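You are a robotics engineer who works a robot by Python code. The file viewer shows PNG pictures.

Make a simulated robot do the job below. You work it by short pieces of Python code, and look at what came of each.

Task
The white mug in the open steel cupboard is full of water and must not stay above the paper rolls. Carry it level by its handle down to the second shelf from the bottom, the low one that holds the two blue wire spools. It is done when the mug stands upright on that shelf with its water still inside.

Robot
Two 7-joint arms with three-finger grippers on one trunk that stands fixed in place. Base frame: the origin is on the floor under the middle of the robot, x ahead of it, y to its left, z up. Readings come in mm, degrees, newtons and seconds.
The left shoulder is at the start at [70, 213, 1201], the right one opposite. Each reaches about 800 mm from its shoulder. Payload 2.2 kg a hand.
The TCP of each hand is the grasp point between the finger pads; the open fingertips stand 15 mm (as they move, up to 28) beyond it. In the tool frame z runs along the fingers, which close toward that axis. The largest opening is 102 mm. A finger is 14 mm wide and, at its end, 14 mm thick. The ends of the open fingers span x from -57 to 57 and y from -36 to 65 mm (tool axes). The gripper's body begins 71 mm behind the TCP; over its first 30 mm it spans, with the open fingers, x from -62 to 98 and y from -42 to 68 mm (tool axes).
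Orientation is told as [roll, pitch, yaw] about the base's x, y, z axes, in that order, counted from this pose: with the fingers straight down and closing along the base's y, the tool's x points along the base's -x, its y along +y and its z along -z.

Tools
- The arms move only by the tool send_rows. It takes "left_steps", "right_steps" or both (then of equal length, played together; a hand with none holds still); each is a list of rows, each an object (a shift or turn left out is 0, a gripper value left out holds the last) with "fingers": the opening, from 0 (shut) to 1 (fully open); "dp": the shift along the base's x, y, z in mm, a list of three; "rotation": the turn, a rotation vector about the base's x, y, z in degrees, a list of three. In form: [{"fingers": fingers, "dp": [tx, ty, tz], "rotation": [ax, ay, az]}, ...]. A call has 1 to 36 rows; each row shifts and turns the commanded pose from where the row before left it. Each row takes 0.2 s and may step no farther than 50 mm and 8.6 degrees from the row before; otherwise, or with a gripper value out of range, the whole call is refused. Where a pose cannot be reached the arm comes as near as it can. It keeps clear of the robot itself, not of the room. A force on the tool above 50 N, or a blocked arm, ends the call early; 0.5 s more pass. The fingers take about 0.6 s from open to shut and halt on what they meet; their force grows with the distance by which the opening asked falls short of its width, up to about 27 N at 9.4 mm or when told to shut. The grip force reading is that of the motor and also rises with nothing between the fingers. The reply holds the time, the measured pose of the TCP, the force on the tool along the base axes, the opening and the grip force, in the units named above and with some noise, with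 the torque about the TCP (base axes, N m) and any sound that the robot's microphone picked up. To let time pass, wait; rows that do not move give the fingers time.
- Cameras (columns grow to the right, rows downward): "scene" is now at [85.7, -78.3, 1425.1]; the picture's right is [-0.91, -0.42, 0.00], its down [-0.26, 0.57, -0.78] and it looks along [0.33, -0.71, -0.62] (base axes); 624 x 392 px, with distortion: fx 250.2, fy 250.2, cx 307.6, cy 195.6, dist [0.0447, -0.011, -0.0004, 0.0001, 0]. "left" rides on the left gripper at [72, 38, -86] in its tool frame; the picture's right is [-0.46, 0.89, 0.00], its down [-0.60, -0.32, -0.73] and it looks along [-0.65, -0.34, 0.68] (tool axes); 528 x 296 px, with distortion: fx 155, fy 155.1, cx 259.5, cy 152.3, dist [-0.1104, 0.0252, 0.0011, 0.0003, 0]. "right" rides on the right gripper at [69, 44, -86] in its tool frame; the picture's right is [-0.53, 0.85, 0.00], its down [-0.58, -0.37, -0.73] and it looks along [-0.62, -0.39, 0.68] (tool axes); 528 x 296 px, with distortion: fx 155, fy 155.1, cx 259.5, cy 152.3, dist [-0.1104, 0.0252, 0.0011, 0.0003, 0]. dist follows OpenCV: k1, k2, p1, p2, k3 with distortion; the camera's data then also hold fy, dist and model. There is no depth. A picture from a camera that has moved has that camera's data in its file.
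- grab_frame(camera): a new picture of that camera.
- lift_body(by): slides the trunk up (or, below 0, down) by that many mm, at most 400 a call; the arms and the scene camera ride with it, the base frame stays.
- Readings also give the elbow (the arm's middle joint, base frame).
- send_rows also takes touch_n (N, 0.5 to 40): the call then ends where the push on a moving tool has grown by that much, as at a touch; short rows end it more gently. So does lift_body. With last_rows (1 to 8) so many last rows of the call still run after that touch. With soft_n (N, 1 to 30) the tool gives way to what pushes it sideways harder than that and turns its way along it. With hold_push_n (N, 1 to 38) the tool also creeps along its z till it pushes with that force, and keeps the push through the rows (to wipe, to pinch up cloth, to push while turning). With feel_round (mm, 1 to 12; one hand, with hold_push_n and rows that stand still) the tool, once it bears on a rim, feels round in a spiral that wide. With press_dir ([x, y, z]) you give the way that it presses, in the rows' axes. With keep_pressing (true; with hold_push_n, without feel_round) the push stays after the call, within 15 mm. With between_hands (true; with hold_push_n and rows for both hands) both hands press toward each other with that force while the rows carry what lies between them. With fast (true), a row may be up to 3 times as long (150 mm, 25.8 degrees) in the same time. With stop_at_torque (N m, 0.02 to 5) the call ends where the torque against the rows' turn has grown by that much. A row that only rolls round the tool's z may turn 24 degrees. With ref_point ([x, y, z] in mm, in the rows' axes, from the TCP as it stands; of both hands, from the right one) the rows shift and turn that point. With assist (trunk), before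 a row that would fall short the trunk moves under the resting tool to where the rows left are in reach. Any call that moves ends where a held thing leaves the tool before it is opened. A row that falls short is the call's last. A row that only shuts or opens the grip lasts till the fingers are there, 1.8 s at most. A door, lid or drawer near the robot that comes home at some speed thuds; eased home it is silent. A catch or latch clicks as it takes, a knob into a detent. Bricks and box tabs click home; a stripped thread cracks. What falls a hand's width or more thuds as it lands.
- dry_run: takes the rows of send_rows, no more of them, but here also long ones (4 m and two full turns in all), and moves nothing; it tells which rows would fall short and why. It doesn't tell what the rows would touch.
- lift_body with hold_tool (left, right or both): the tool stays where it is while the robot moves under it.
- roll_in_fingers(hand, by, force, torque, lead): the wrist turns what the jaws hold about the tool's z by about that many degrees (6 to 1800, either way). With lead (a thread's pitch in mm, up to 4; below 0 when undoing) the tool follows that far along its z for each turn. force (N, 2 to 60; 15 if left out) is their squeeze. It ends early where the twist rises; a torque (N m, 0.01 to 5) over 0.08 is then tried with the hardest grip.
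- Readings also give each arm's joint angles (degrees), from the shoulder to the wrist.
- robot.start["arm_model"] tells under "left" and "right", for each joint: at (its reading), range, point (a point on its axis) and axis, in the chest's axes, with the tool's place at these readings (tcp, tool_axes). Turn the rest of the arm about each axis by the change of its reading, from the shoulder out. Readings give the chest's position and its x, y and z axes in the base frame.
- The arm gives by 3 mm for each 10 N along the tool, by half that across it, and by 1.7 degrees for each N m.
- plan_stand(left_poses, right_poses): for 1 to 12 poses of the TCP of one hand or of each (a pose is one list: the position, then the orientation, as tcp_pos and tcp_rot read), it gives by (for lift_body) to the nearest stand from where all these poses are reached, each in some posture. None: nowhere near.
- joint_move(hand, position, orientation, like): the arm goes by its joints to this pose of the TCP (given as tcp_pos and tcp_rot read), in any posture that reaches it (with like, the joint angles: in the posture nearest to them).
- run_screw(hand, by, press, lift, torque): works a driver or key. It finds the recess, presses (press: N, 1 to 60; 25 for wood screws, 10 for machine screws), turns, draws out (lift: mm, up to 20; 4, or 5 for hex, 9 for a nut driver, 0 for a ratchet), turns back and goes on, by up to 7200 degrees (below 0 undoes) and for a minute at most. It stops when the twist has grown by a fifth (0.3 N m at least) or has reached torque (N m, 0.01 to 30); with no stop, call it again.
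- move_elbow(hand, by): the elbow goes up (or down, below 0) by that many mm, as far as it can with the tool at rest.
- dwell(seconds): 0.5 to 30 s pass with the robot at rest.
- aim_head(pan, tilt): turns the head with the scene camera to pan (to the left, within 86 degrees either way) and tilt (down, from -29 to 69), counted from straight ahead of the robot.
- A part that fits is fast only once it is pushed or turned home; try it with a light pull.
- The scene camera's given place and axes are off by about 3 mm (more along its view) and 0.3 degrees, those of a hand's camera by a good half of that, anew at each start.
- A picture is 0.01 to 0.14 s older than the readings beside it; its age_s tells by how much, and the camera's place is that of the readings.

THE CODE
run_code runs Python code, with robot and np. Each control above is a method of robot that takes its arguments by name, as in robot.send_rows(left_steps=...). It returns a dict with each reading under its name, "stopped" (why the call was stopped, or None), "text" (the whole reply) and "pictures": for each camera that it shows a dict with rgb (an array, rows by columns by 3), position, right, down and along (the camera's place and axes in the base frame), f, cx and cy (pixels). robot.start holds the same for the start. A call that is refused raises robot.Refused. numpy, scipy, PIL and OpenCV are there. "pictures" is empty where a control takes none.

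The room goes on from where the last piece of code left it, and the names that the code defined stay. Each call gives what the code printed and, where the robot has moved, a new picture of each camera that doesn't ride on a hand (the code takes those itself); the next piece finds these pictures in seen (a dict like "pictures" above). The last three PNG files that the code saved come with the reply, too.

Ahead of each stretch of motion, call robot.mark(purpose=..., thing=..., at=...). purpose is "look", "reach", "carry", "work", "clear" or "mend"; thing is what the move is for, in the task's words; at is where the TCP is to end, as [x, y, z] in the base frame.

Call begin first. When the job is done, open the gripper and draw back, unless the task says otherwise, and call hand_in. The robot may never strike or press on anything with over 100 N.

Request:
begin()

```text
The code runs in /workdir/runs/start0.
time: 0.0
left_tcp_pos: [406.3, -75.9, 1345.1]
left_tcp_rot: [-0.1, -0.1, 0.0]
left_ft_force: [0.6, 0.3, 0.0]
left_torque: [-0.04, -0.03, 0.03]
left_width: 100.0
left_finger_force: 0.0
left_joint angles: [140.5, -13.3, -100.9, 36.6, -40.8, 115.2, -123.4]
left_elbow: [256.8, 115.3, 1419.2]
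right_tcp_pos: [74.3, -476.6, 1370.8]
right_tcp_rot: [-0.1, 0.0, 0.1]
right_ft_force: [0.9, 0.9, -0.4]
right_torque: [0.02, 0.02, -0.01]
right_width: 99.7
right_finger_force: 0.0
right_joint angles: [151.4, 2.6, 54.1, 85.9, 25.7, 108.1, 58.5]
right_elbow: [198.0, -254.0, 1474.8]
trunk travel left (down, up): [-739.0, 201.0]
chest position: [-0.3, -0.2, 1201.9]
chest axes: [[1.0, -0.0002, 0.0], [0.0002, 1.0, 0.0], [0.0, 0.0, 1.0]]
head pan, tilt: [-65.5, 38.4]
at 0 s; pictures: scene
```

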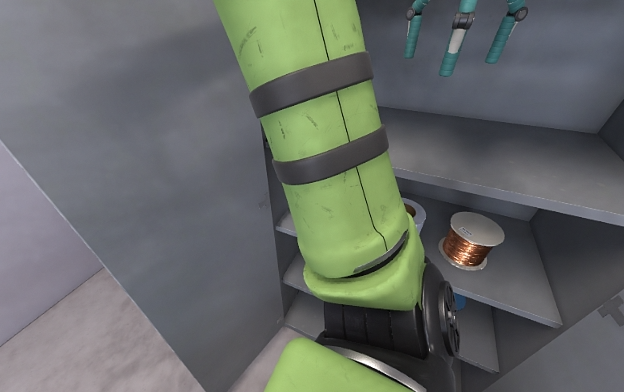

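```python
import json
from PIL import Image
print(robot.start.keys())
for k,v in robot.start.items():
    if k not in('pictures','text'): print(k,v)
def save(p,name,s=2):
    im=Image.fromarray(p['rgb']); im=im.resize((im.width*s,im.height*s),Image.LANCZOS); im.save(name)
P0={}
for c in ['scene','left','right']:
    r=robot.grab_frame(camera=c)
    p=r['pictures'][c]; P0[c]=p
    print({k:v for k,v in p.items() if k!='rgb'})
    save(p,c+'.png')
print([m for m in dir(robot) if not m.startswith('_')])
```

```text
dict_keys(['stopped', 'text', 'time', 'left_tcp_pos', 'left_tcp_rot', 'left_ft_force', 'left_torque', 'left_width', 'left_finger_force', 'left_joint angles', 'left_elbow', 'right_tcp_pos', 'right_tcp_rot', 'right_ft_force', 'right_torque', 'right_width', 'right_finger_force', 'right_joint angles', 'right_elbow', 'trunk travel left (down, up)', 'chest position', 'chest axes', 'head pan, tilt', 'pictures', 'arm_model'])
stopped None
time 0.0
left_tcp_pos [406.3, -75.9, 1345.1]
left_tcp_rot [-0.1, -0.1, 0.0]
left_ft_force [0.6, 0.3, 0.0]
left_torque [-0.04, -0.03, 0.03]
left_width 100.0
left_finger_force 0.0
left_joint angles [140.5, -13.3, -100.9, 36.6, -40.8, 115.2, -123.4]
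left_elbow [256.8, 115.3, 1419.2]
right_tcp_pos [74.3, -476.6, 1370.8]
right_tcp_rot [-0.1, 0.0, 0.1]
right_ft_force [0.9, 0.9, -0.4]
right_torque [0.02, 0.02, -0.01]
right_width 99.7
right_finger_force 0.0
right_joint angles [151.4, 2.6, 54.1, 85.9, 25.7, 108.1, 58.5]
right_elbow [198.0, -254.0, 1474.8]
trunk travel left (down, up) [-739.0, 201.0]
chest position [-0.3, -0.2, 1201.9]
chest axes [[1.0, -0.0002, 0.0], [0.0002, 1.0, 0.0], [0.0, 0.0, 1.0]]
head pan, tilt [-65.5, 38.4]
arm_model {'left': {'at': [140.49, -13.31, -100.93, 36.6, -40.83, 115.16, -123.45], 'range': [[-66.0, 170.0], [-23.0, 147.0], [-147.0, 147.0], [2.0, 144.0], [-164.0, 164.0], [-115.0, 115.0], [-172.0, 172.0]], 'point': [[70.0, 146.2, 0.0], [70.0, 213.3, 0.0], [126.0, 192.4, 67.9], [256.8, 116.4, 218.0], [311.8, 67.3, 275.7], [406.1, -75.6, 356.5], [406.2, -75.6, 301.5]], 'axis': [[0.0, -1.0, 0.0], [-0.7715, 0.0, 0.6362], [-0.6191, 0.2302, -0.7508], [0.7853, 0.1845, -0.591], [-0.4985, 0.7545, -0.4268], [0.8343, 0.5514, 0.0003], [-0.0013, 0.0013, 1.0]], 'slides': [False, False, False, False, False, False, False], 'tcp': [406.4, -75.9, 143.0], 'tool_axes': [[-1.0, -0.0002, -0.0013], [-0.0002, 1.0, -0.0013], [0.0013, -0.0013, -1.0]]}, 'right': {'at': [151.36, 2.59, 54.09, 85.92, 25.66, 108.05, 58.47], 'range': [[-66.0, 170.0], [-23.0, 147.0], [-147.0, 147.0], [2.0, 144.0], [-164.0, 164.0], [-115.0, 115.0], [-172.0, 172.0]], 'point': [[70.0, -146.2, 0.0], [70.0, -213.3, 0.0], [113.3, -217.4, 79.3], [199.1, -250.2, 271.6], [169.6, -322.0, 323.9], [75.6, -475.4, 382.7], [75.5, -475.4, 327.7]], 'axis': [[0.0, -1.0, 0.0], [0.8777, 0.0, -0.4792], [0.4788, -0.0452, 0.8768], [0.6981, -0.586, -0.4114], [-0.497, -0.8102, 0.3107], [0.8525, -0.5228, 0.0003], [-0.0002, -0.0009, -1.0]], 'slides': [False, False, False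, False, False, False, False], 'tcp': [75.5, -475.6, 169.2], 'tool_axes': [[-1.0, -0.0002, 0.0002], [-0.0002, 1.0, -0.0009], [-0.0002, -0.0009, -1.0]]}}
{'position': array([  85.7,  -78.3, 1425.1]), 'right': array([-0.9098, -0.4151,  0.    ]), 'down': array([-0.258 ,  0.5653, -0.7835]), 'along': array([ 0.3252, -0.7128, -0.6214]), 'f': 250.2, 'cx': 307.6, 'cy': 195.6, 'fy': 250.2, 'dist': array([ 0.0447, -0.011 , -0.0004,  0.0001,  0.    ]), 'model': 'radial', 'age_s': 0.099}
{'position': array([ 333.3,  -37.9, 1431.3]), 'right': array([ 0.4648,  0.8855, -0.0012]), 'down': array([ 0.6039, -0.316 ,  0.7318]), 'along': array([ 0.6475, -0.3408, -0.6816]), 'f': 155.0, 'cx': 259.5, 'cy': 152.3, 'fy': 155.1, 'dist': array([-0.1104,  0.0252,  0.0011,  0.0003,  0.    ]), 'model': 'radial', 'age_s': 0.095}
{'position': array([   6.6, -431.2, 1456.4]), 'right': array([ 5.346e-01,  8.451e-01, -7.000e-04]), 'down': array([ 0.5763, -0.3639,  0.7318]), 'along': array([ 0.6181, -0.3916, -0.6816]), 'f': 155.0, 'cx': 259.5, 'cy': 152.3, 'fy': 155.1, 'dist': array([-0.1104,  0.0252,  0.0011,  0.0003,  0.    ]), 'model': 'radial', 'age_s': 0.078}
['Refused', 'start']
at 0 s; pictures: scene.png, left.png, right.png
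```

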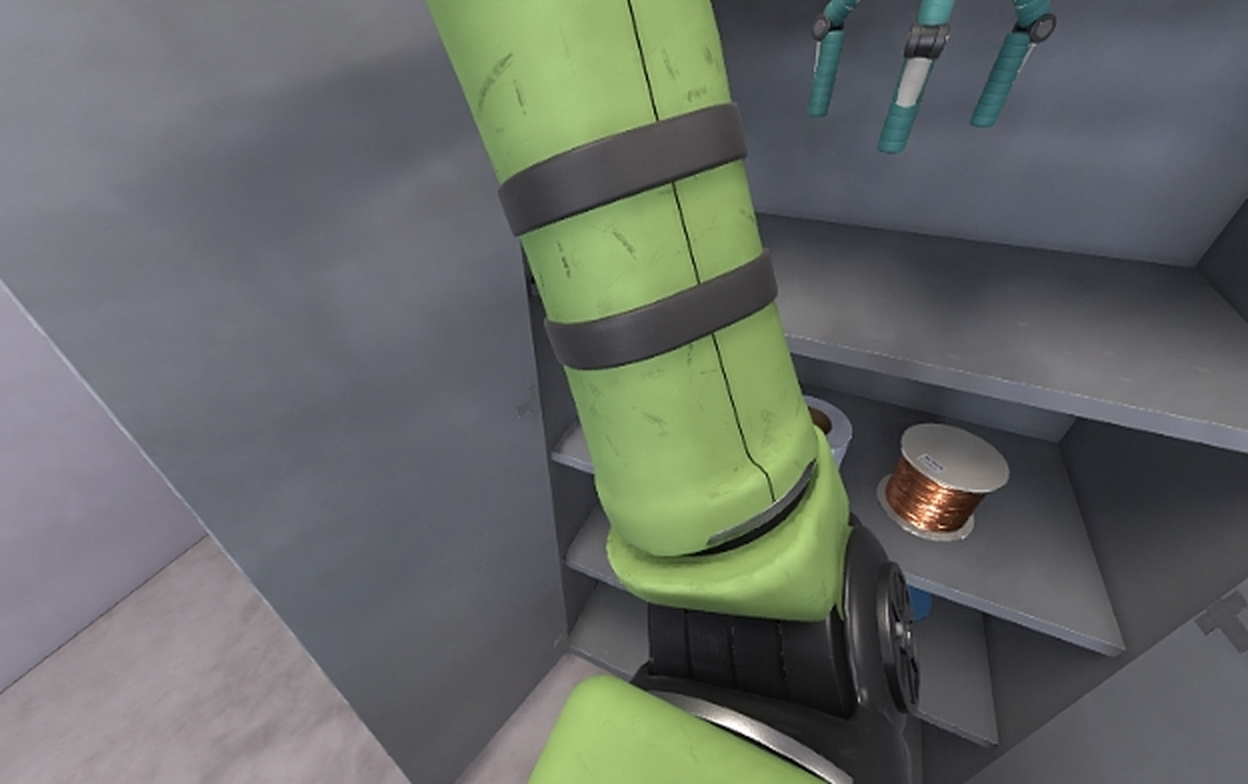

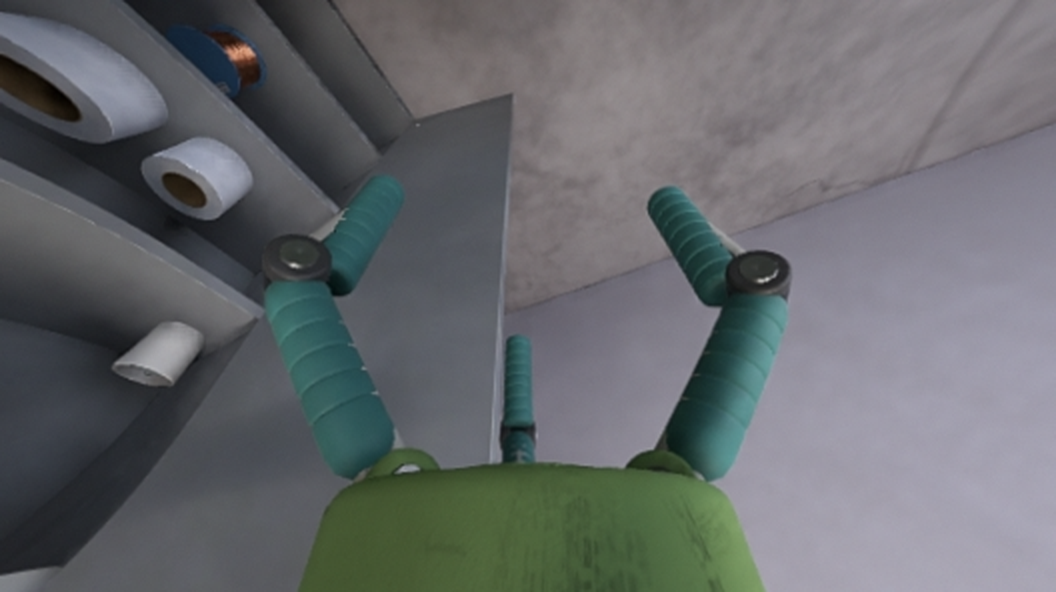

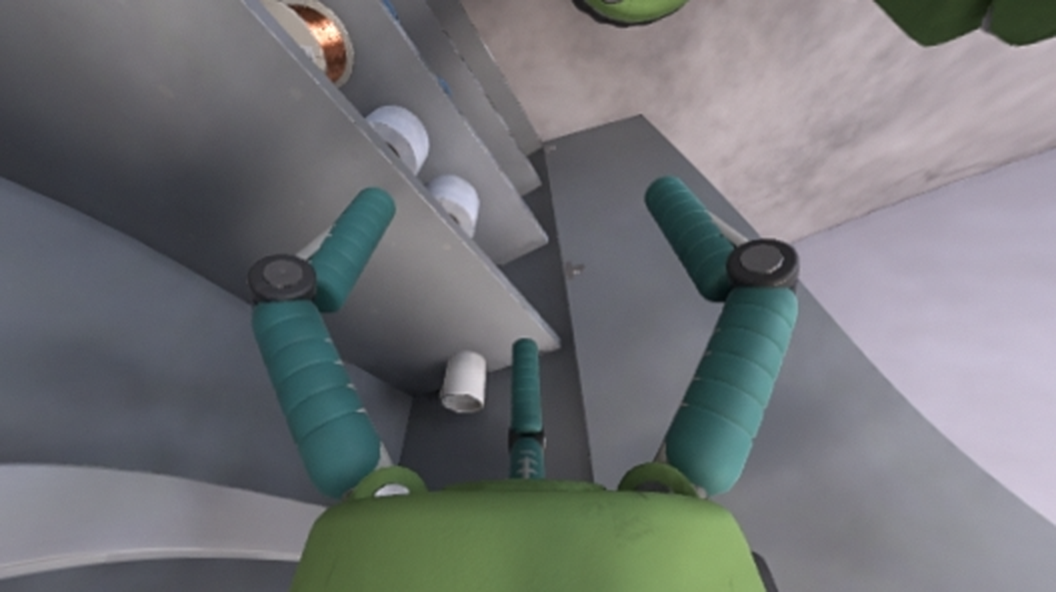

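```python
import cv2
from PIL import ImageDraw
from scipy.spatial.transform import Rotation as Rot
np.set_printoptions(precision=1,suppress=True)
def grab(c,n=6):
    ps=[robot.grab_frame(camera=c)['pictures'][c] for _ in range(n)]
    p=dict(ps[-1]); p['rgb']=np.mean([q['rgb'].astype(float) for q in ps],0).round().astype(np.uint8)
    for k in ['position','right','down','along']: p[k]=np.mean([q[k] for q in ps],0)
    return p
def K(p): return np.array([[p['f'],0,p['cx']],[0,p['fy'],p['cy']],[0,0,1.]])
def RM(p): return np.array([p['right'],p['down'],p['along']],float)
def ray(p,uv):
    n=cv2.undistortPointsIter(np.array([[uv]],float),K(p),np.array(p['dist'],float),None,None,(3,200,1e-9))[0,0]
    d=RM(p).T@np.array([n[0],n[1],1]); return np.array(p['position'],float),d/np.linalg.norm(d)
def proj(p,X):
    X=np.atleast_2d(np.array(X,float)); c=(X-p['position'])@RM(p).T
    return cv2.projectPoints(c,np.zeros(3),np.zeros(3),K(p),np.array(p['dist'],float))[0][:,0]
def tri(obs):
    A=np.zeros((3,3));b=np.zeros(3)
    for p,uv in obs:
        o,d=ray(p,uv);M=np.eye(3)-np.outer(d,d);A+=M;b+=M@o
    X=np.linalg.solve(A,b)
    return X,[np.round(proj(p,X)[0]-uv,1) for p,uv in obs]
def onplane(p,uv,val,ax=2):
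    o,d=ray(p,uv);return o+d*(val-o[ax])/d[ax]
def crop(p,box,name,s=8,gamma=1,step=10,pts=None):
    x0,y0,x1,y1=box
    a=(255*(p['rgb'][y0:y1,x0:x1]/255.)**gamma).astype(np.uint8)
    im=Image.fromarray(a).resize((a.shape[1]*s,a.shape[0]*s),Image.BICUBIC);d=ImageDraw.Draw(im)
    for x in range((x0//step+1)*step,x1,step):
        X=(x-x0+.5)*s;d.line([X,0,X,8],fill='yellow');d.text((X+2,8),str(x),fill='yellow')
    for y in range((y0//step+1)*step,y1,step):
        Y=(y-y0+.5)*s;d.line([0,Y,8,Y],fill='yellow');d.text((10,Y-5),str(y),fill='yellow')
    if pts is not None:
        for u,v in pts:
            X=(u-x0+.5)*s;Y=(v-y0+.5)*s;d.ellipse([X-1.2,Y-1.2,X+1.2,Y+1.2],fill='red')
    im.save(name)
P0={c:grab(c) for c in ['scene','left','right']}
crop(P0['left'],(40,120,150,210),'a.png',10)
crop(P0['right'],(195,140,305,230),'b.png',10)
```

```text
at 0 s; pictures: a.png, b.png
```

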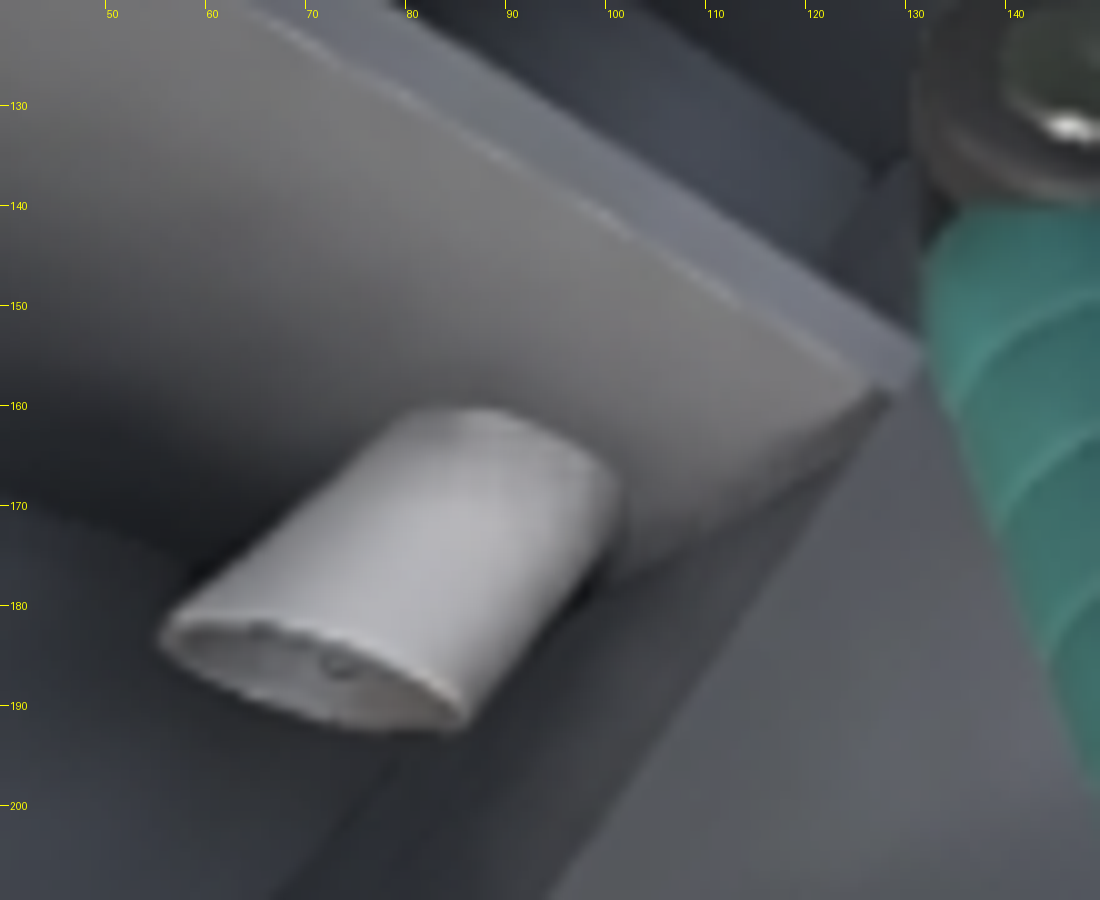

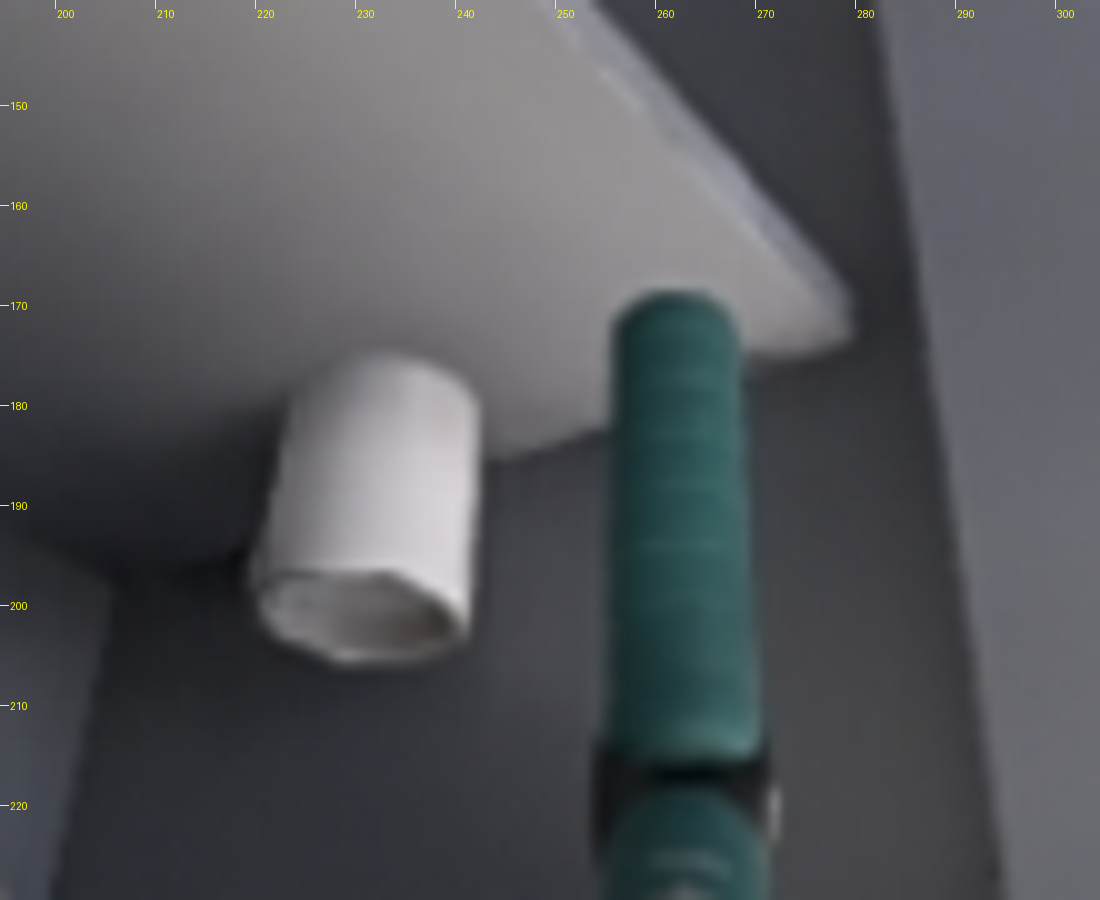

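```python
L,R,S=P0['left'],P0['right'],P0['scene']
print('rim',tri([(L,(71.5,187.3)),(R,(230.7,201.2))]))
print('shelf corner',tri([(L,(128,158.5)),(R,(279.5,173))]))
print('door bottom outer',tri([(L,(256,47)),(R,(320,57))]))
print('door bottom hinge',tri([(L,(207,60)),(R,(271,71))]))
print('paper shelf corner',tri([(S,(276,228)),(R,(274,121))]))
def virt(p,look,name,f=350,W=1100,H=900,gamma=0.8):
    a=np.array(look,float)-p['position'];a/=np.linalg.norm(a)
    r=np.cross(a,[0,0,1.]);r/=np.linalg.norm(r);d=np.cross(a,r)
    u,v=np.meshgrid(np.arange(W)-W/2,np.arange(H)-H/2)
    D=(u[...,None]*r+v[...,None]*d)/f+a
    c=D@RM(p).T;z=np.maximum(c[...,2],1e-3);x=c[...,0]/z;y=c[...,1]/z
    k1,k2,p1,p2,k3=p['dist'];r2=x*x+y*y;g=1+k1*r2+k2*r2**2
    xd=x*g+2*p1*x*y+p2*(r2+2*x*x);yd=y*g+p1*(r2+2*y*y)+2*p2*x*y
    U=np.clip(xd*p['f']+p['cx'],-10,2000).astype(np.float32);V=np.clip(yd*p['fy']+p['cy'],-10,2000).astype(np.float32)
    im=cv2.remap(p['rgb'],U,V,cv2.INTER_CUBIC)
    im=(255*(im/255.)**gamma).astype(np.uint8)
    if name: Image.fromarray(im).save(name)
    return dict(rgb=im,position=p['position'],right=r,down=d,along=a,f=f,fy=f,cx=W/2,cy=H/2,dist=np.zeros(5))
VL=virt(L,[450,-600,950],'a.png');VR=virt(R,[450,-700,1150],'b.png')
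```

```text
rim (array([ 409.2, -814.2, 1198.5]), [array([-0.1,  0.3]), array([ 0. , -0.2])])
shelf corner (array([ 458.8, -626.4, 1107.2]), [array([-0.2,  0.9]), array([ 0. , -0.9])])
door bottom outer (array([ 566.7, -193.4,   52.5]), [array([-0. ,  0.1]), array([ 0. , -0.1])])
door bottom hinge (array([ 459.6, -599.7,   39.8]), [array([-0. ,  0.4]), array([ 0. , -0.4])])
paper shelf corner (array([ 473.5, -633.8,  745.1]), [array([-0.8, -0.9]), array([-0.2, -0.8])])
at 0 s; pictures: a.png, b.png
```

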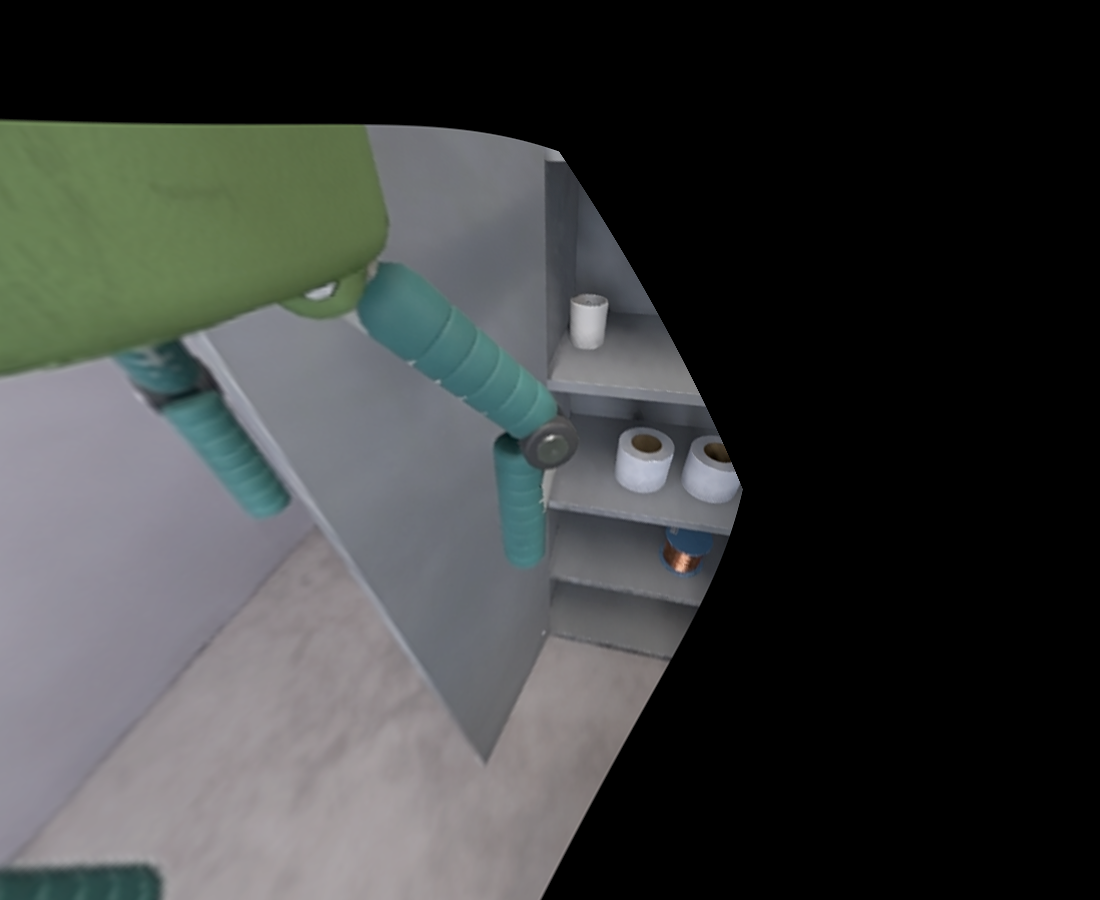

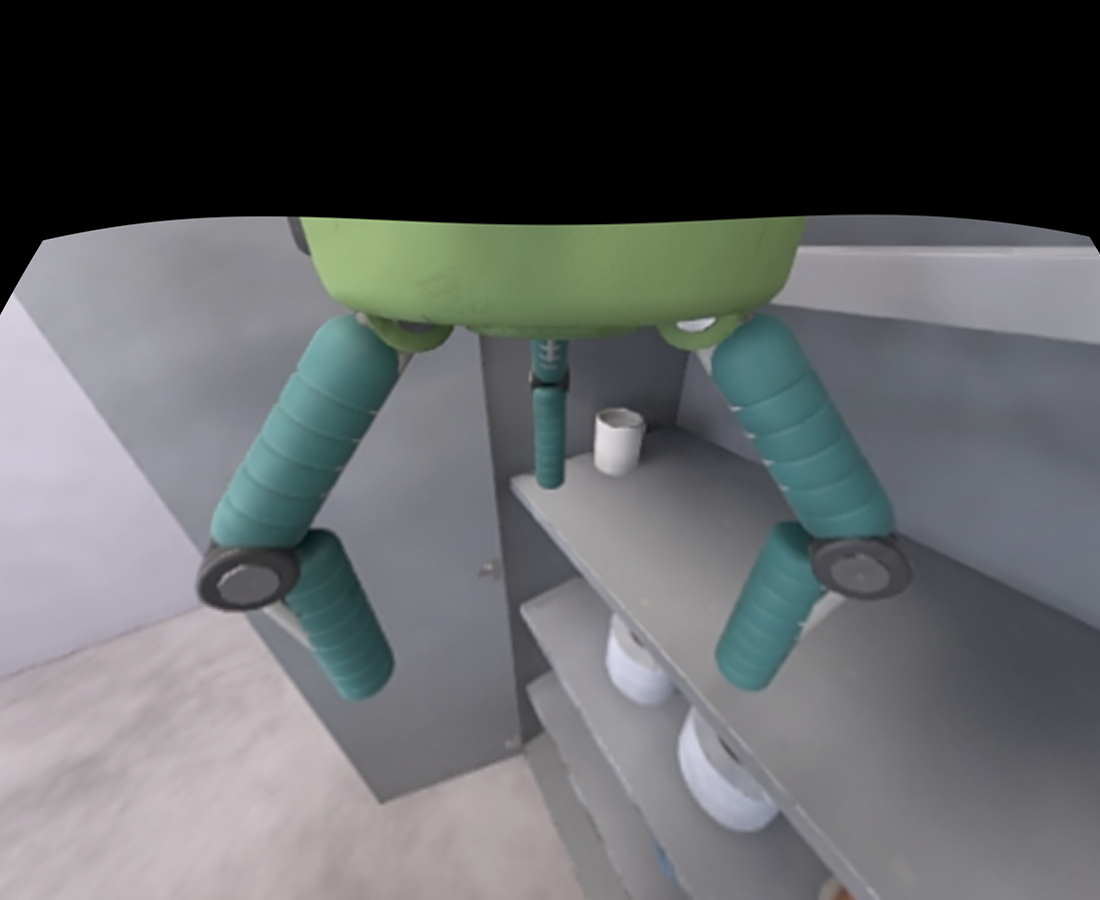

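```python
for nm,p,uv,z in [('paper R front',S,(561,326),750),('paper R back',S,(529,220),750),('paper L front',S,(276,227),750),
 ('mug shelf front',S,(395,167),1105),('mug shelf front',S,(620,212),1105),('mug shelf back R',S,(598,133),1105),('mug shelf back',S,(380,106),1105),
 ('mug shelf back L',R,(205.5,198),1105),('mug shelf L',R,(244,185.5),1105),('mug shelf L',L,(103,177),1105),('front',L,(65,120.5),1105),('front',R,(121,0),1105),('front',R,(255,147),1105),
 ('low R',S,(498,371),400),('low L',S,(283,280),400),('bottom L',S,(284,323),60)]:
    print(nm,onplane(p,uv,z))
crop(S,(250,180,624,392),'a.png',3,0.7,20)
crop(L,(0,0,220,180),'b.png',5,0.7,20)
crop(R,(110,0,330,180),'c.png',5,0.7,20)
```

```text
paper R front [-374.7 -632.7  750. ]
paper R back [ -382.7 -1064.2   750. ]
paper L front [ 468.1 -631.4  750. ]
mug shelf front [ 108.9 -632.1 1105. ]
mug shelf front [-287.  -638.4 1105. ]
mug shelf back R [ -378.3 -1047.4  1105. ]
mug shelf back [  231.  -1040.5  1105. ]
mug shelf back L [  464.8 -1042.9  1105. ]
mug shelf L [ 468.2 -803.3 1105. ]
mug shelf L [ 470.1 -860.5 1105. ]
front [ 272.1 -624.3 1105. ]
front [-127.8 -628.8 1105. ]
front [ 296.5 -632.  1105. ]
low R [-376.4 -642.5  400. ]
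low L [ 465.4 -637.5  400. ]
bottom L [ 462. -601.   60.]
at 0 s; pictures: a.png, b.png, c.png
```

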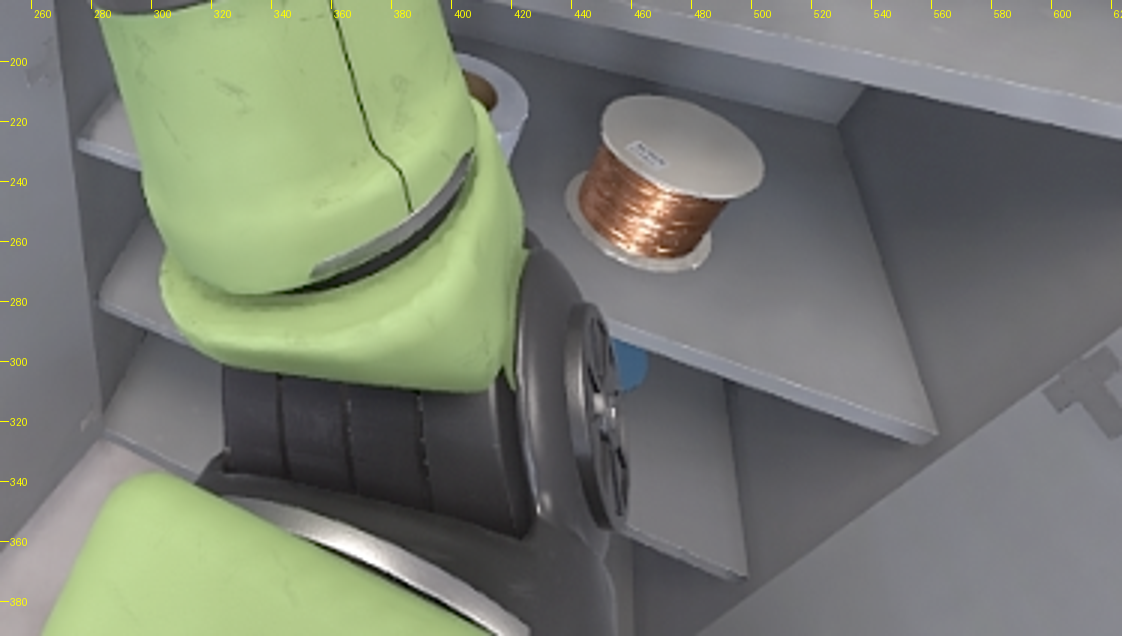

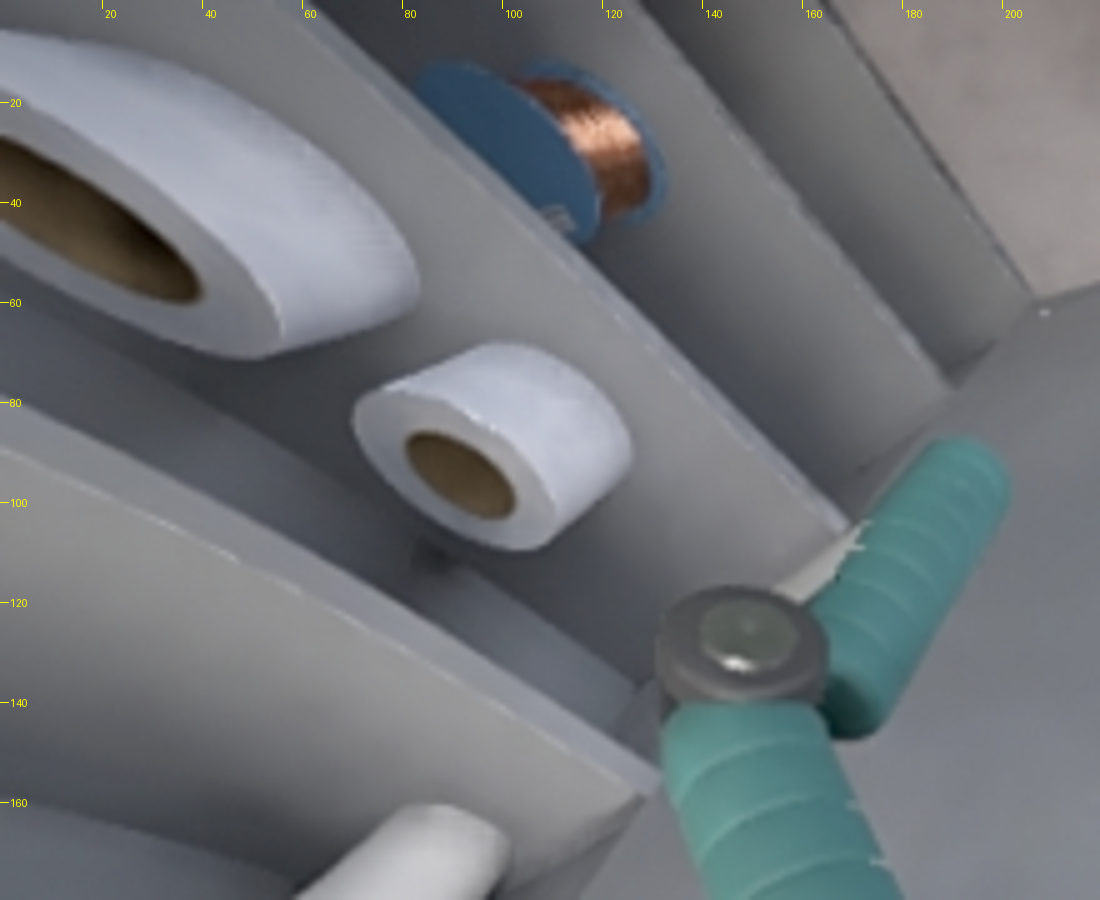

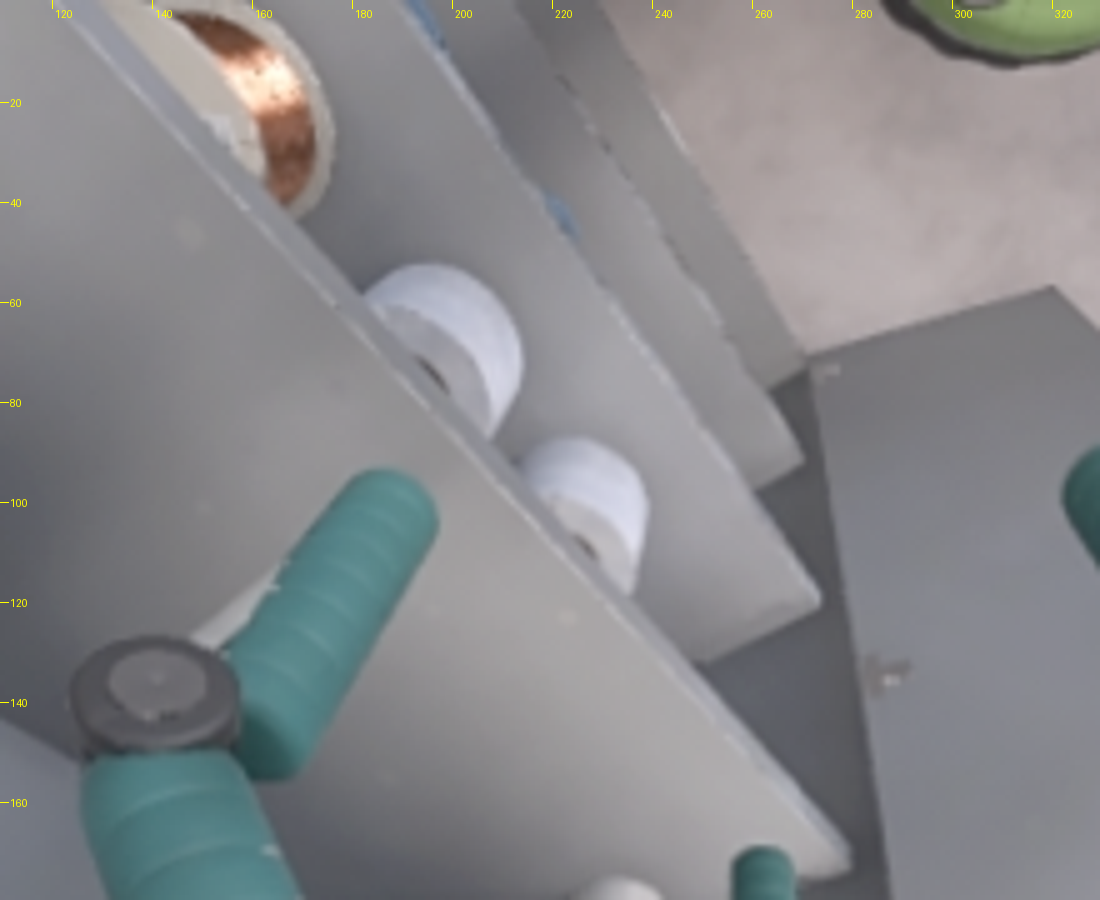

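```python
L=grab('left',30);R=grab('right',30)
a=virt(L,[409,-814,1155],None,f=4000,W=800,H=800,gamma=0.7)
b=virt(R,[409,-814,1155],None,f=3200,W=800,H=800,gamma=0.7)
Image.fromarray(np.hstack([a['rgb'],b['rgb']])).save('a.png')
for uv in [(0,232),(80,235),(150,250),(0,283),(80,276),(145,277)]: print(uv,onplane(R,uv,-632,1))
for uv in [(0,287),(30,283)]: print(uv,onplane(L,uv,-632,1))
print(robot.start['text'])
```

```text
(0, 232) [   3.7 -632.  1430.1]
(80, 235) [  37.1 -632.  1428.6]
(150, 250) [  99.6 -632.  1429.1]
(0, 283) [  23.5 -632.  1453.2]
(80, 276) [  54.4 -632.  1454. ]
(145, 277) [ 104.8 -632.  1453.1]
(0, 287) [ 436.3 -632.  1426.8]
(30, 283) [ 463.1 -632.  1427.9]
time: 0.0
left_tcp_pos: [406.3, -75.9, 1345.1]
left_tcp_rot: [-0.1, -0.1, 0.0]
left_ft_force: [0.6, 0.3, 0.0]
left_torque: [-0.04, -0.03, 0.03]
left_width: 100.0
left_finger_force: 0.0
left_joint angles: [140.5, -13.3, -100.9, 36.6, -40.8, 115.2, -123.4]
left_elbow: [256.8, 115.3, 1419.2]
right_tcp_pos: [74.3, -476.6, 1370.8]
right_tcp_rot: [-0.1, 0.0, 0.1]
right_ft_force: [0.9, 0.9, -0.4]
right_torque: [0.02, 0.02, -0.01]
right_width: 99.7
right_finger_force: 0.0
right_joint angles: [151.4, 2.6, 54.1, 85.9, 25.7, 108.1, 58.5]
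right_elbow: [198.0, -254.0, 1474.8]
trunk travel left (down, up): [-739.0, 201.0]
chest position: [-0.3, -0.2, 1201.9]
chest axes: [[1.0, -0.0002, 0.0], [0.0002, 1.0, 0.0], [0.0, 0.0, 1.0]]
head pan, tilt: [-65.5, 38.4]
at 0 s; pictures: a.png
```

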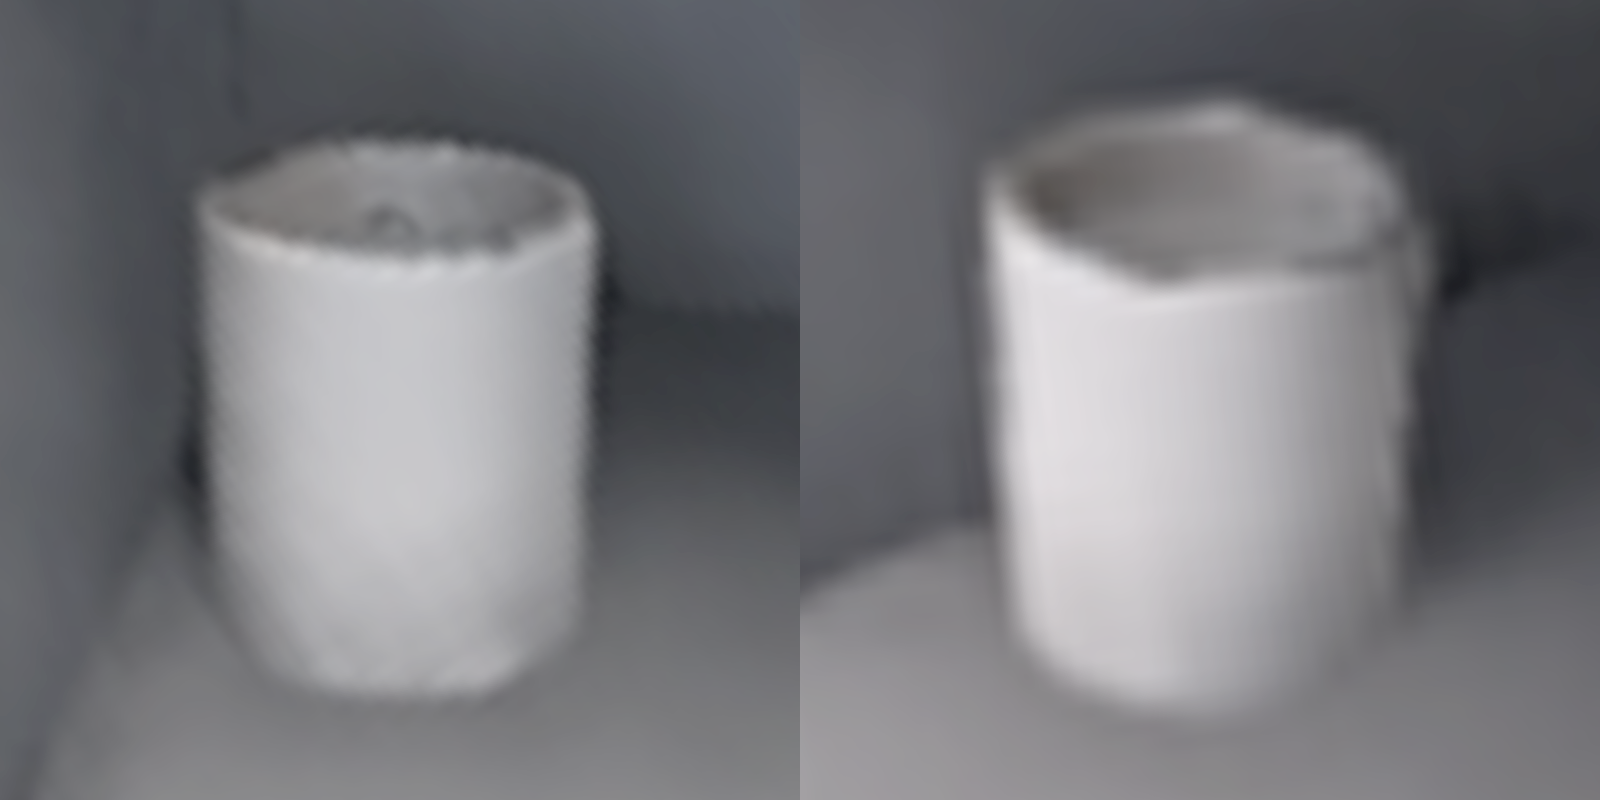

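```python
from scipy.optimize import least_squares
AM=robot.start['arm_model']['right']
q0=np.array(AM['at']);PT=np.array(AM['point']);AX=np.array(AM['axis']);AX/=np.linalg.norm(AX,axis=1)[:,None];RG=np.array(AM['range'])
T0=np.array(AM['tool_axes']).T
def fk(q,cz=1201.9):
    Rm=np.eye(3);t=np.zeros(3);pts=[]
    for i in range(7):
        pts.append(Rm@PT[i]+t)
        Ri=Rot.from_rotvec(AX[i]*np.radians(q[i]-q0[i])).as_matrix()
        t=t+Rm@(PT[i]-Ri@PT[i]);Rm=Rm@Ri
    o=np.array([0,0,cz])
    return Rm@np.array(AM['tcp'])+t+o,Rm@T0,np.array(pts)+o
B0=np.diag([-1.,1,-1])
def rpy2R(r): return Rot.from_euler('xyz',r,degrees=True).as_matrix()@B0
def R2rpy(M): return Rot.from_matrix(M@B0).as_euler('xyz',degrees=True)
def ori(h,pitch,roll=0):
    h,pt=np.radians([h,pitch]);z=np.array([np.cos(h)*np.cos(pt),np.sin(h)*np.cos(pt),-np.sin(pt)])
    x=np.array([-np.sin(h),np.cos(h),0]);y=np.cross(z,x)
    return np.column_stack([x,y,z])@Rot.from_euler('z',roll,degrees=True).as_matrix()
def ik(p,M,seed,cz=1201.9,w=0.02):
    seed=np.clip(seed,RG[:,0]+.5,RG[:,1]-.5)
    def f(q):
        a,b,_=fk(q,cz);return np.r_[a-p,3*np.degrees(Rot.from_matrix(b@M.T).as_rotvec()),w*(q-seed)]
    s=least_squares(f,seed,bounds=(RG[:,0],RG[:,1]));return s.x,np.linalg.norm(s.fun[:6])
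rng=np.random.default_rng(0)
def allik(p,M,cz=1201.9,n=25):
    out=[]
    for i in range(n):
        q,e=ik(np.array(p,float),M,rng.uniform(RG[:,0],RG[:,1]),cz,0.005)
        if e<1: out.append(q)
    out.sort(key=lambda q:(q[5]>0,fk(q,cz)[2][3][2]))
    for q in out: print('  ',q,'elbow',fk(q,cz)[2][3],'margin %.0f'%np.min(np.minimum(q-RG[:,0],RG[:,1]-q)))
for nm,p,M in [('pre',[220,-560,1250],ori(-20,20)),('body',[409,-814,1180],ori(-25,15)),('turned',[280,-720,1180],ori(-125,15)),('handle',[195,-713,1155],ori(-5,5,30))]:
    print(nm,R2rpy(M));allik(p,M,n=16)
print('spool',onplane(L,(117,27),405),onplane(L,(132,34),405),onplane(R,(222,42),405),onplane(R,(195,4),405))
```

```text
pre [  70.    0. -110.]
   [  -3.    53.3   99.7  128.2   76.  -115.    90.3] elbow [  56.8 -472.2 1045.1] margin 0
   [123.7 139.9 -62.6 128.2  93.4 -74.6  93.9] elbow [-115.5 -427.1 1093.8] margin 7
   [  -9.1   52.6  102.4  128.2 -102.   111.1  -88.8] elbow [  38.5 -470.  1044.1] margin 4
   [  -3.    53.3   99.7  128.2 -104.   115.   -89.7] elbow [  56.8 -472.2 1045. ] margin 0
   [  -3.    53.3   99.7  128.2 -104.   115.   -89.7] elbow [  56.8 -472.2 1045. ] margin 0
   [  -3.    53.3   99.7  128.2 -104.   115.   -89.7] elbow [  56.8 -472.2 1045. ] margin 0
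   [  -3.    53.3   99.7  128.2 -104.   115.   -89.7] elbow [  56.8 -472.2 1045. ] margin 0
   [-54.   41.  117.1 128.2 -87.4  76.7 -85.9] elbow [-108.3 -430.4 1088.4] margin 12
   [107.3 147.  -61.3 128.2 -79.2  58.8 -88.2] elbow [-162.5 -398.7 1143.9] margin 0
   [107.3 147.  -61.3 128.2 -79.2  58.8 -88.2] elbow [-162.5 -398.7 1143.9] margin 0
   [170.    8.4  77.2 128.2  88.5  79.3 137.9] elbow [ 114.8 -285.1 1492.8] margin 0
body [  75.    0. -115.]
   [ 26.2  63.5  52.3  57.3  57.8 -63.6  49.8] elbow [ 136.2 -493.4 1107.2] margin 51
   [ 43.9  57.3  57.6  57.3  40.6 -72.4  41.6] elbow [ 180.  -480.2 1109.9] margin 43
   [ 74.2  48.6  72.7  57.3   6.6 -81.1  21.4] elbow [ 244.3 -457.8 1161.4] margin 34
   [-38.2  77.7  66.4  57.3 100.6 -38.4  55.9] elbow [  55.3 -513.6 1164.6] margin 28
   [104.8  45.7  91.5  57.3 -29.6 -76.5  -1.1] elbow [ 254.  -449.2 1249.7] margin 38
   [135.3  49.7 110.   57.3 -63.9 -60.1 -17.6] elbow [ 199.8 -460.7 1319. ] margin 35
   [  33.5   61.    54.1   57.3 -128.9   67.3 -133.2] elbow [ 153.6 -488.3 1106. ] margin 35
   [  19.2   65.9   51.3   57.3 -116.1   60.  -128. ] elbow [ 120.7 -497.7 1110.6] margin 44
   [ -10.4   73.8   54.6   57.3  -94.6   46.8 -123.5] elbow [  75.2 -509.4 1138. ] margin 49
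   [ -34.1   77.3   64.3   57.3  -81.4   39.4 -123.8] elbow [  57.3 -513.2 1161. ] margin 32
   [ -51.6   78.7   74.    57.3  -72.9   35.4 -125.4] elbow [  49.8 -514.5 1175.8] margin 14
   [ 10.8 112.5 -51.   57.3  42.   25.6 172. ] elbow [  70.  -500.5 1298.3] margin 0
   [ 10.8 112.5 -51.   57.3  42.   25.6 172. ] elbow [  70.  -500.5 1298.3] margin 0
   [ 10.8 112.5 -51.   57.3  42.   25.6 172. ] elbow [  70.  -500.5 1298.3] margin 0
   [143.8  51.9 114.6  57.3 106.6  54.2 159.7] elbow [ 177.4 -466.7 1328.5] margin 12
   [154.1  55.  119.6  57.3  94.8  46.9 157.9] elbow [ 149.3 -474.8 1332.8] margin 14
turned [ 75.   0. 145.]
   [  35.1   50.5   17.4   83.2  -51.5 -109.4  140.1] elbow [ 198.8 -451.6 1066.2] margin 6
   [  32.1   57.5   11.2   83.1  -41.1 -115.   145.9] elbow [ 177.4 -470.7 1083.5] margin 0
   [ 134.4   21.4  133.1   83.1  111.5  -58.7 -146.4] elbow [ 278.8 -342.9 1379.1] margin 14
   [ 57.2  21.4  47.   83.1  87.1  74.4 -50.9] elbow [ 310.4 -342.7 1070.5] margin 41
   [ 32.1  57.5  11.2  83.2 138.9 115.  -34.1] elbow [ 177.4 -470.7 1083.5] margin 0
   [120.4  11.9 117.1  83.2 -41.5  44.1  20.7] elbow [ 326.5 -300.7 1337.4] margin 30
   [145.9  33.6 147.   83.2 -88.2  75.4  37.4] elbow [ 226.1 -393.1 1389.2] margin 0
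handle [ 84.2  29.9 -97.9]
   [150.3 134.2 -77.9  77.  105.1 -83.9  65. ] elbow [ -29.5 -449.1 1039.8] margin 13
   [  13.8   53.8  108.1   77.    66.4 -114.8   62.7] elbow [  98.6 -472.7 1048. ] margin 0
   [  14.1   53.8  108.1   77.    66.1 -115.    62.6] elbow [  99.4 -472.9 1048.4] margin 0
   [  14.1   53.8  108.1   77.    66.1 -115.    62.6] elbow [  99.4 -472.9 1048.4] margin 0
   [-63.1  42.6  92.8  77.  140.9 -62.1  50.3] elbow [-111.3 -438.5 1111.4] margin 3
   [-66.   42.5  91.9  77.  144.7 -60.7  48.2] elbow [-115.8 -438.2 1120.2] margin 0
   [111.7 137.5 -88.8  77.  147.7 -59.7  46.5] elbow [-119.  -438.1 1127.4] margin 9
   [ 170.    59.3   74.1   77.   -79.  -105.5  -13.3] elbow [  84.8 -486.8 1331.3] margin 0
   [ 164.6  131.8  -74.9   77.   -87.8   94.6 -113.4] elbow [  14.9 -456.5 1029.8] margin 5
   [ 150.9  134.1  -77.7   77.   -75.6   84.4 -114.9] elbow [ -27.5 -449.4 1039. ] margin 13
   [ 105.3  137.6  -90.8   77.   -23.5   57.3 -138.8] elbow [-125.9 -438.  1147.9] margin 9
   [  41.4  130.  -106.6   77.    60.3   73.2  172. ] elbow [ -50.5 -462.1 1325.9] margin 0
   [170.   59.3  74.1  77.  101.  105.5 166.7] elbow [  84.8 -486.8 1331.3] margin 0
   [  -9.3  120.8 -106.    77.   100.5  105.1  166.7] elbow [  83.2 -486.6 1332. ] margin 5
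spool [  32.9 -777.7  405. ] [  93.8 -734.8  405. ] [  42.7 -714.7  405. ] [-171.8 -715.   405. ]
at 0 s; pictures: none, as the robot has not moved
```

```python
def state():
    r=robot.grab_frame(camera='scene');return r
r=state();print([k for k in r.keys()])
def longrows(p,M,wps):
    rows=[]
    for p2,M2 in wps:
        p2=np.array(p2,float)
        rows.append(dict(dp=(p2-p).tolist(),rotation=np.degrees(Rot.from_matrix(M2@M.T).as_rotvec()).tolist()));p,M=p2,M2
    return rows
pc=np.array(robot.start['right_tcp_pos']);Mc=rpy2R(robot.start['right_tcp_rot'])
for roll,roll2 in [(0,30),(120,90)]:
    W=[([250,-590,1230],ori(-22,30,roll)),([289,-765,1180],ori(-22,10,roll)),([409,-814,1170],ori(-22,10,roll)),([310,-760,1170],ori(-75,10,roll)),([210,-705,1170],ori(-140,10,roll)),
       ([275,-650,1175],ori(-140,10,roll)),([190,-590,1175],ori(-80,10,roll2)),([95,-656,1165],ori(-23,5,roll2)),([145,-678,1155],ori(-23,5,roll2)),([260,-520,1175],ori(-23,5,roll2))]
    d=robot.dry_run(right_steps=longrows(pc,Mc,W));print(roll,d)
```

```text
['stopped', 'text', 'taken', 'pictures']
0 {'stopped': None, 'text': 'right hand would fall short: row 4, 5, 6, 7, 8, 10 (row 4: joint 5 at its end (1 is at the shoulder); short by 33.0 mm and 16.0 degrees; the last pose is in reach with the trunk moved by -100.0 mm; with assist the robot looks for a place from which the rows are in reach)', 'right hand would fall short': 'row 4, 5, 6, 7, 8, 10 (row 4: joint 5 at its end (1 is at the shoulder); short by 33.0 mm and 16.0 degrees; the last pose is in reach with the trunk moved by -100.0 mm; with assist the robot looks for a place from which the rows are in reach)', 'pictures': {}}
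120 {'stopped': None, 'text': 'right hand would fall short: row 4, 5, 7, 8, 9, 10 (row 4: joint 5 at its end (1 is at the shoulder); short by 32.0 mm and 16.0 degrees; the last pose is in reach with the trunk moved by -100.0 mm; with assist the robot looks for a place from which the rows are in reach)', 'right hand would fall short': 'row 4, 5, 7, 8, 9, 10 (row 4: joint 5 at its end (1 is at the shoulder); short by 32.0 mm and 16.0 degrees; the last pose is in reach with the trunk moved by -100.0 mm; with assist the robot looks for a place from which the rows are in reach)', 'pictures': {}}
at 0 s; pictures: scene
```

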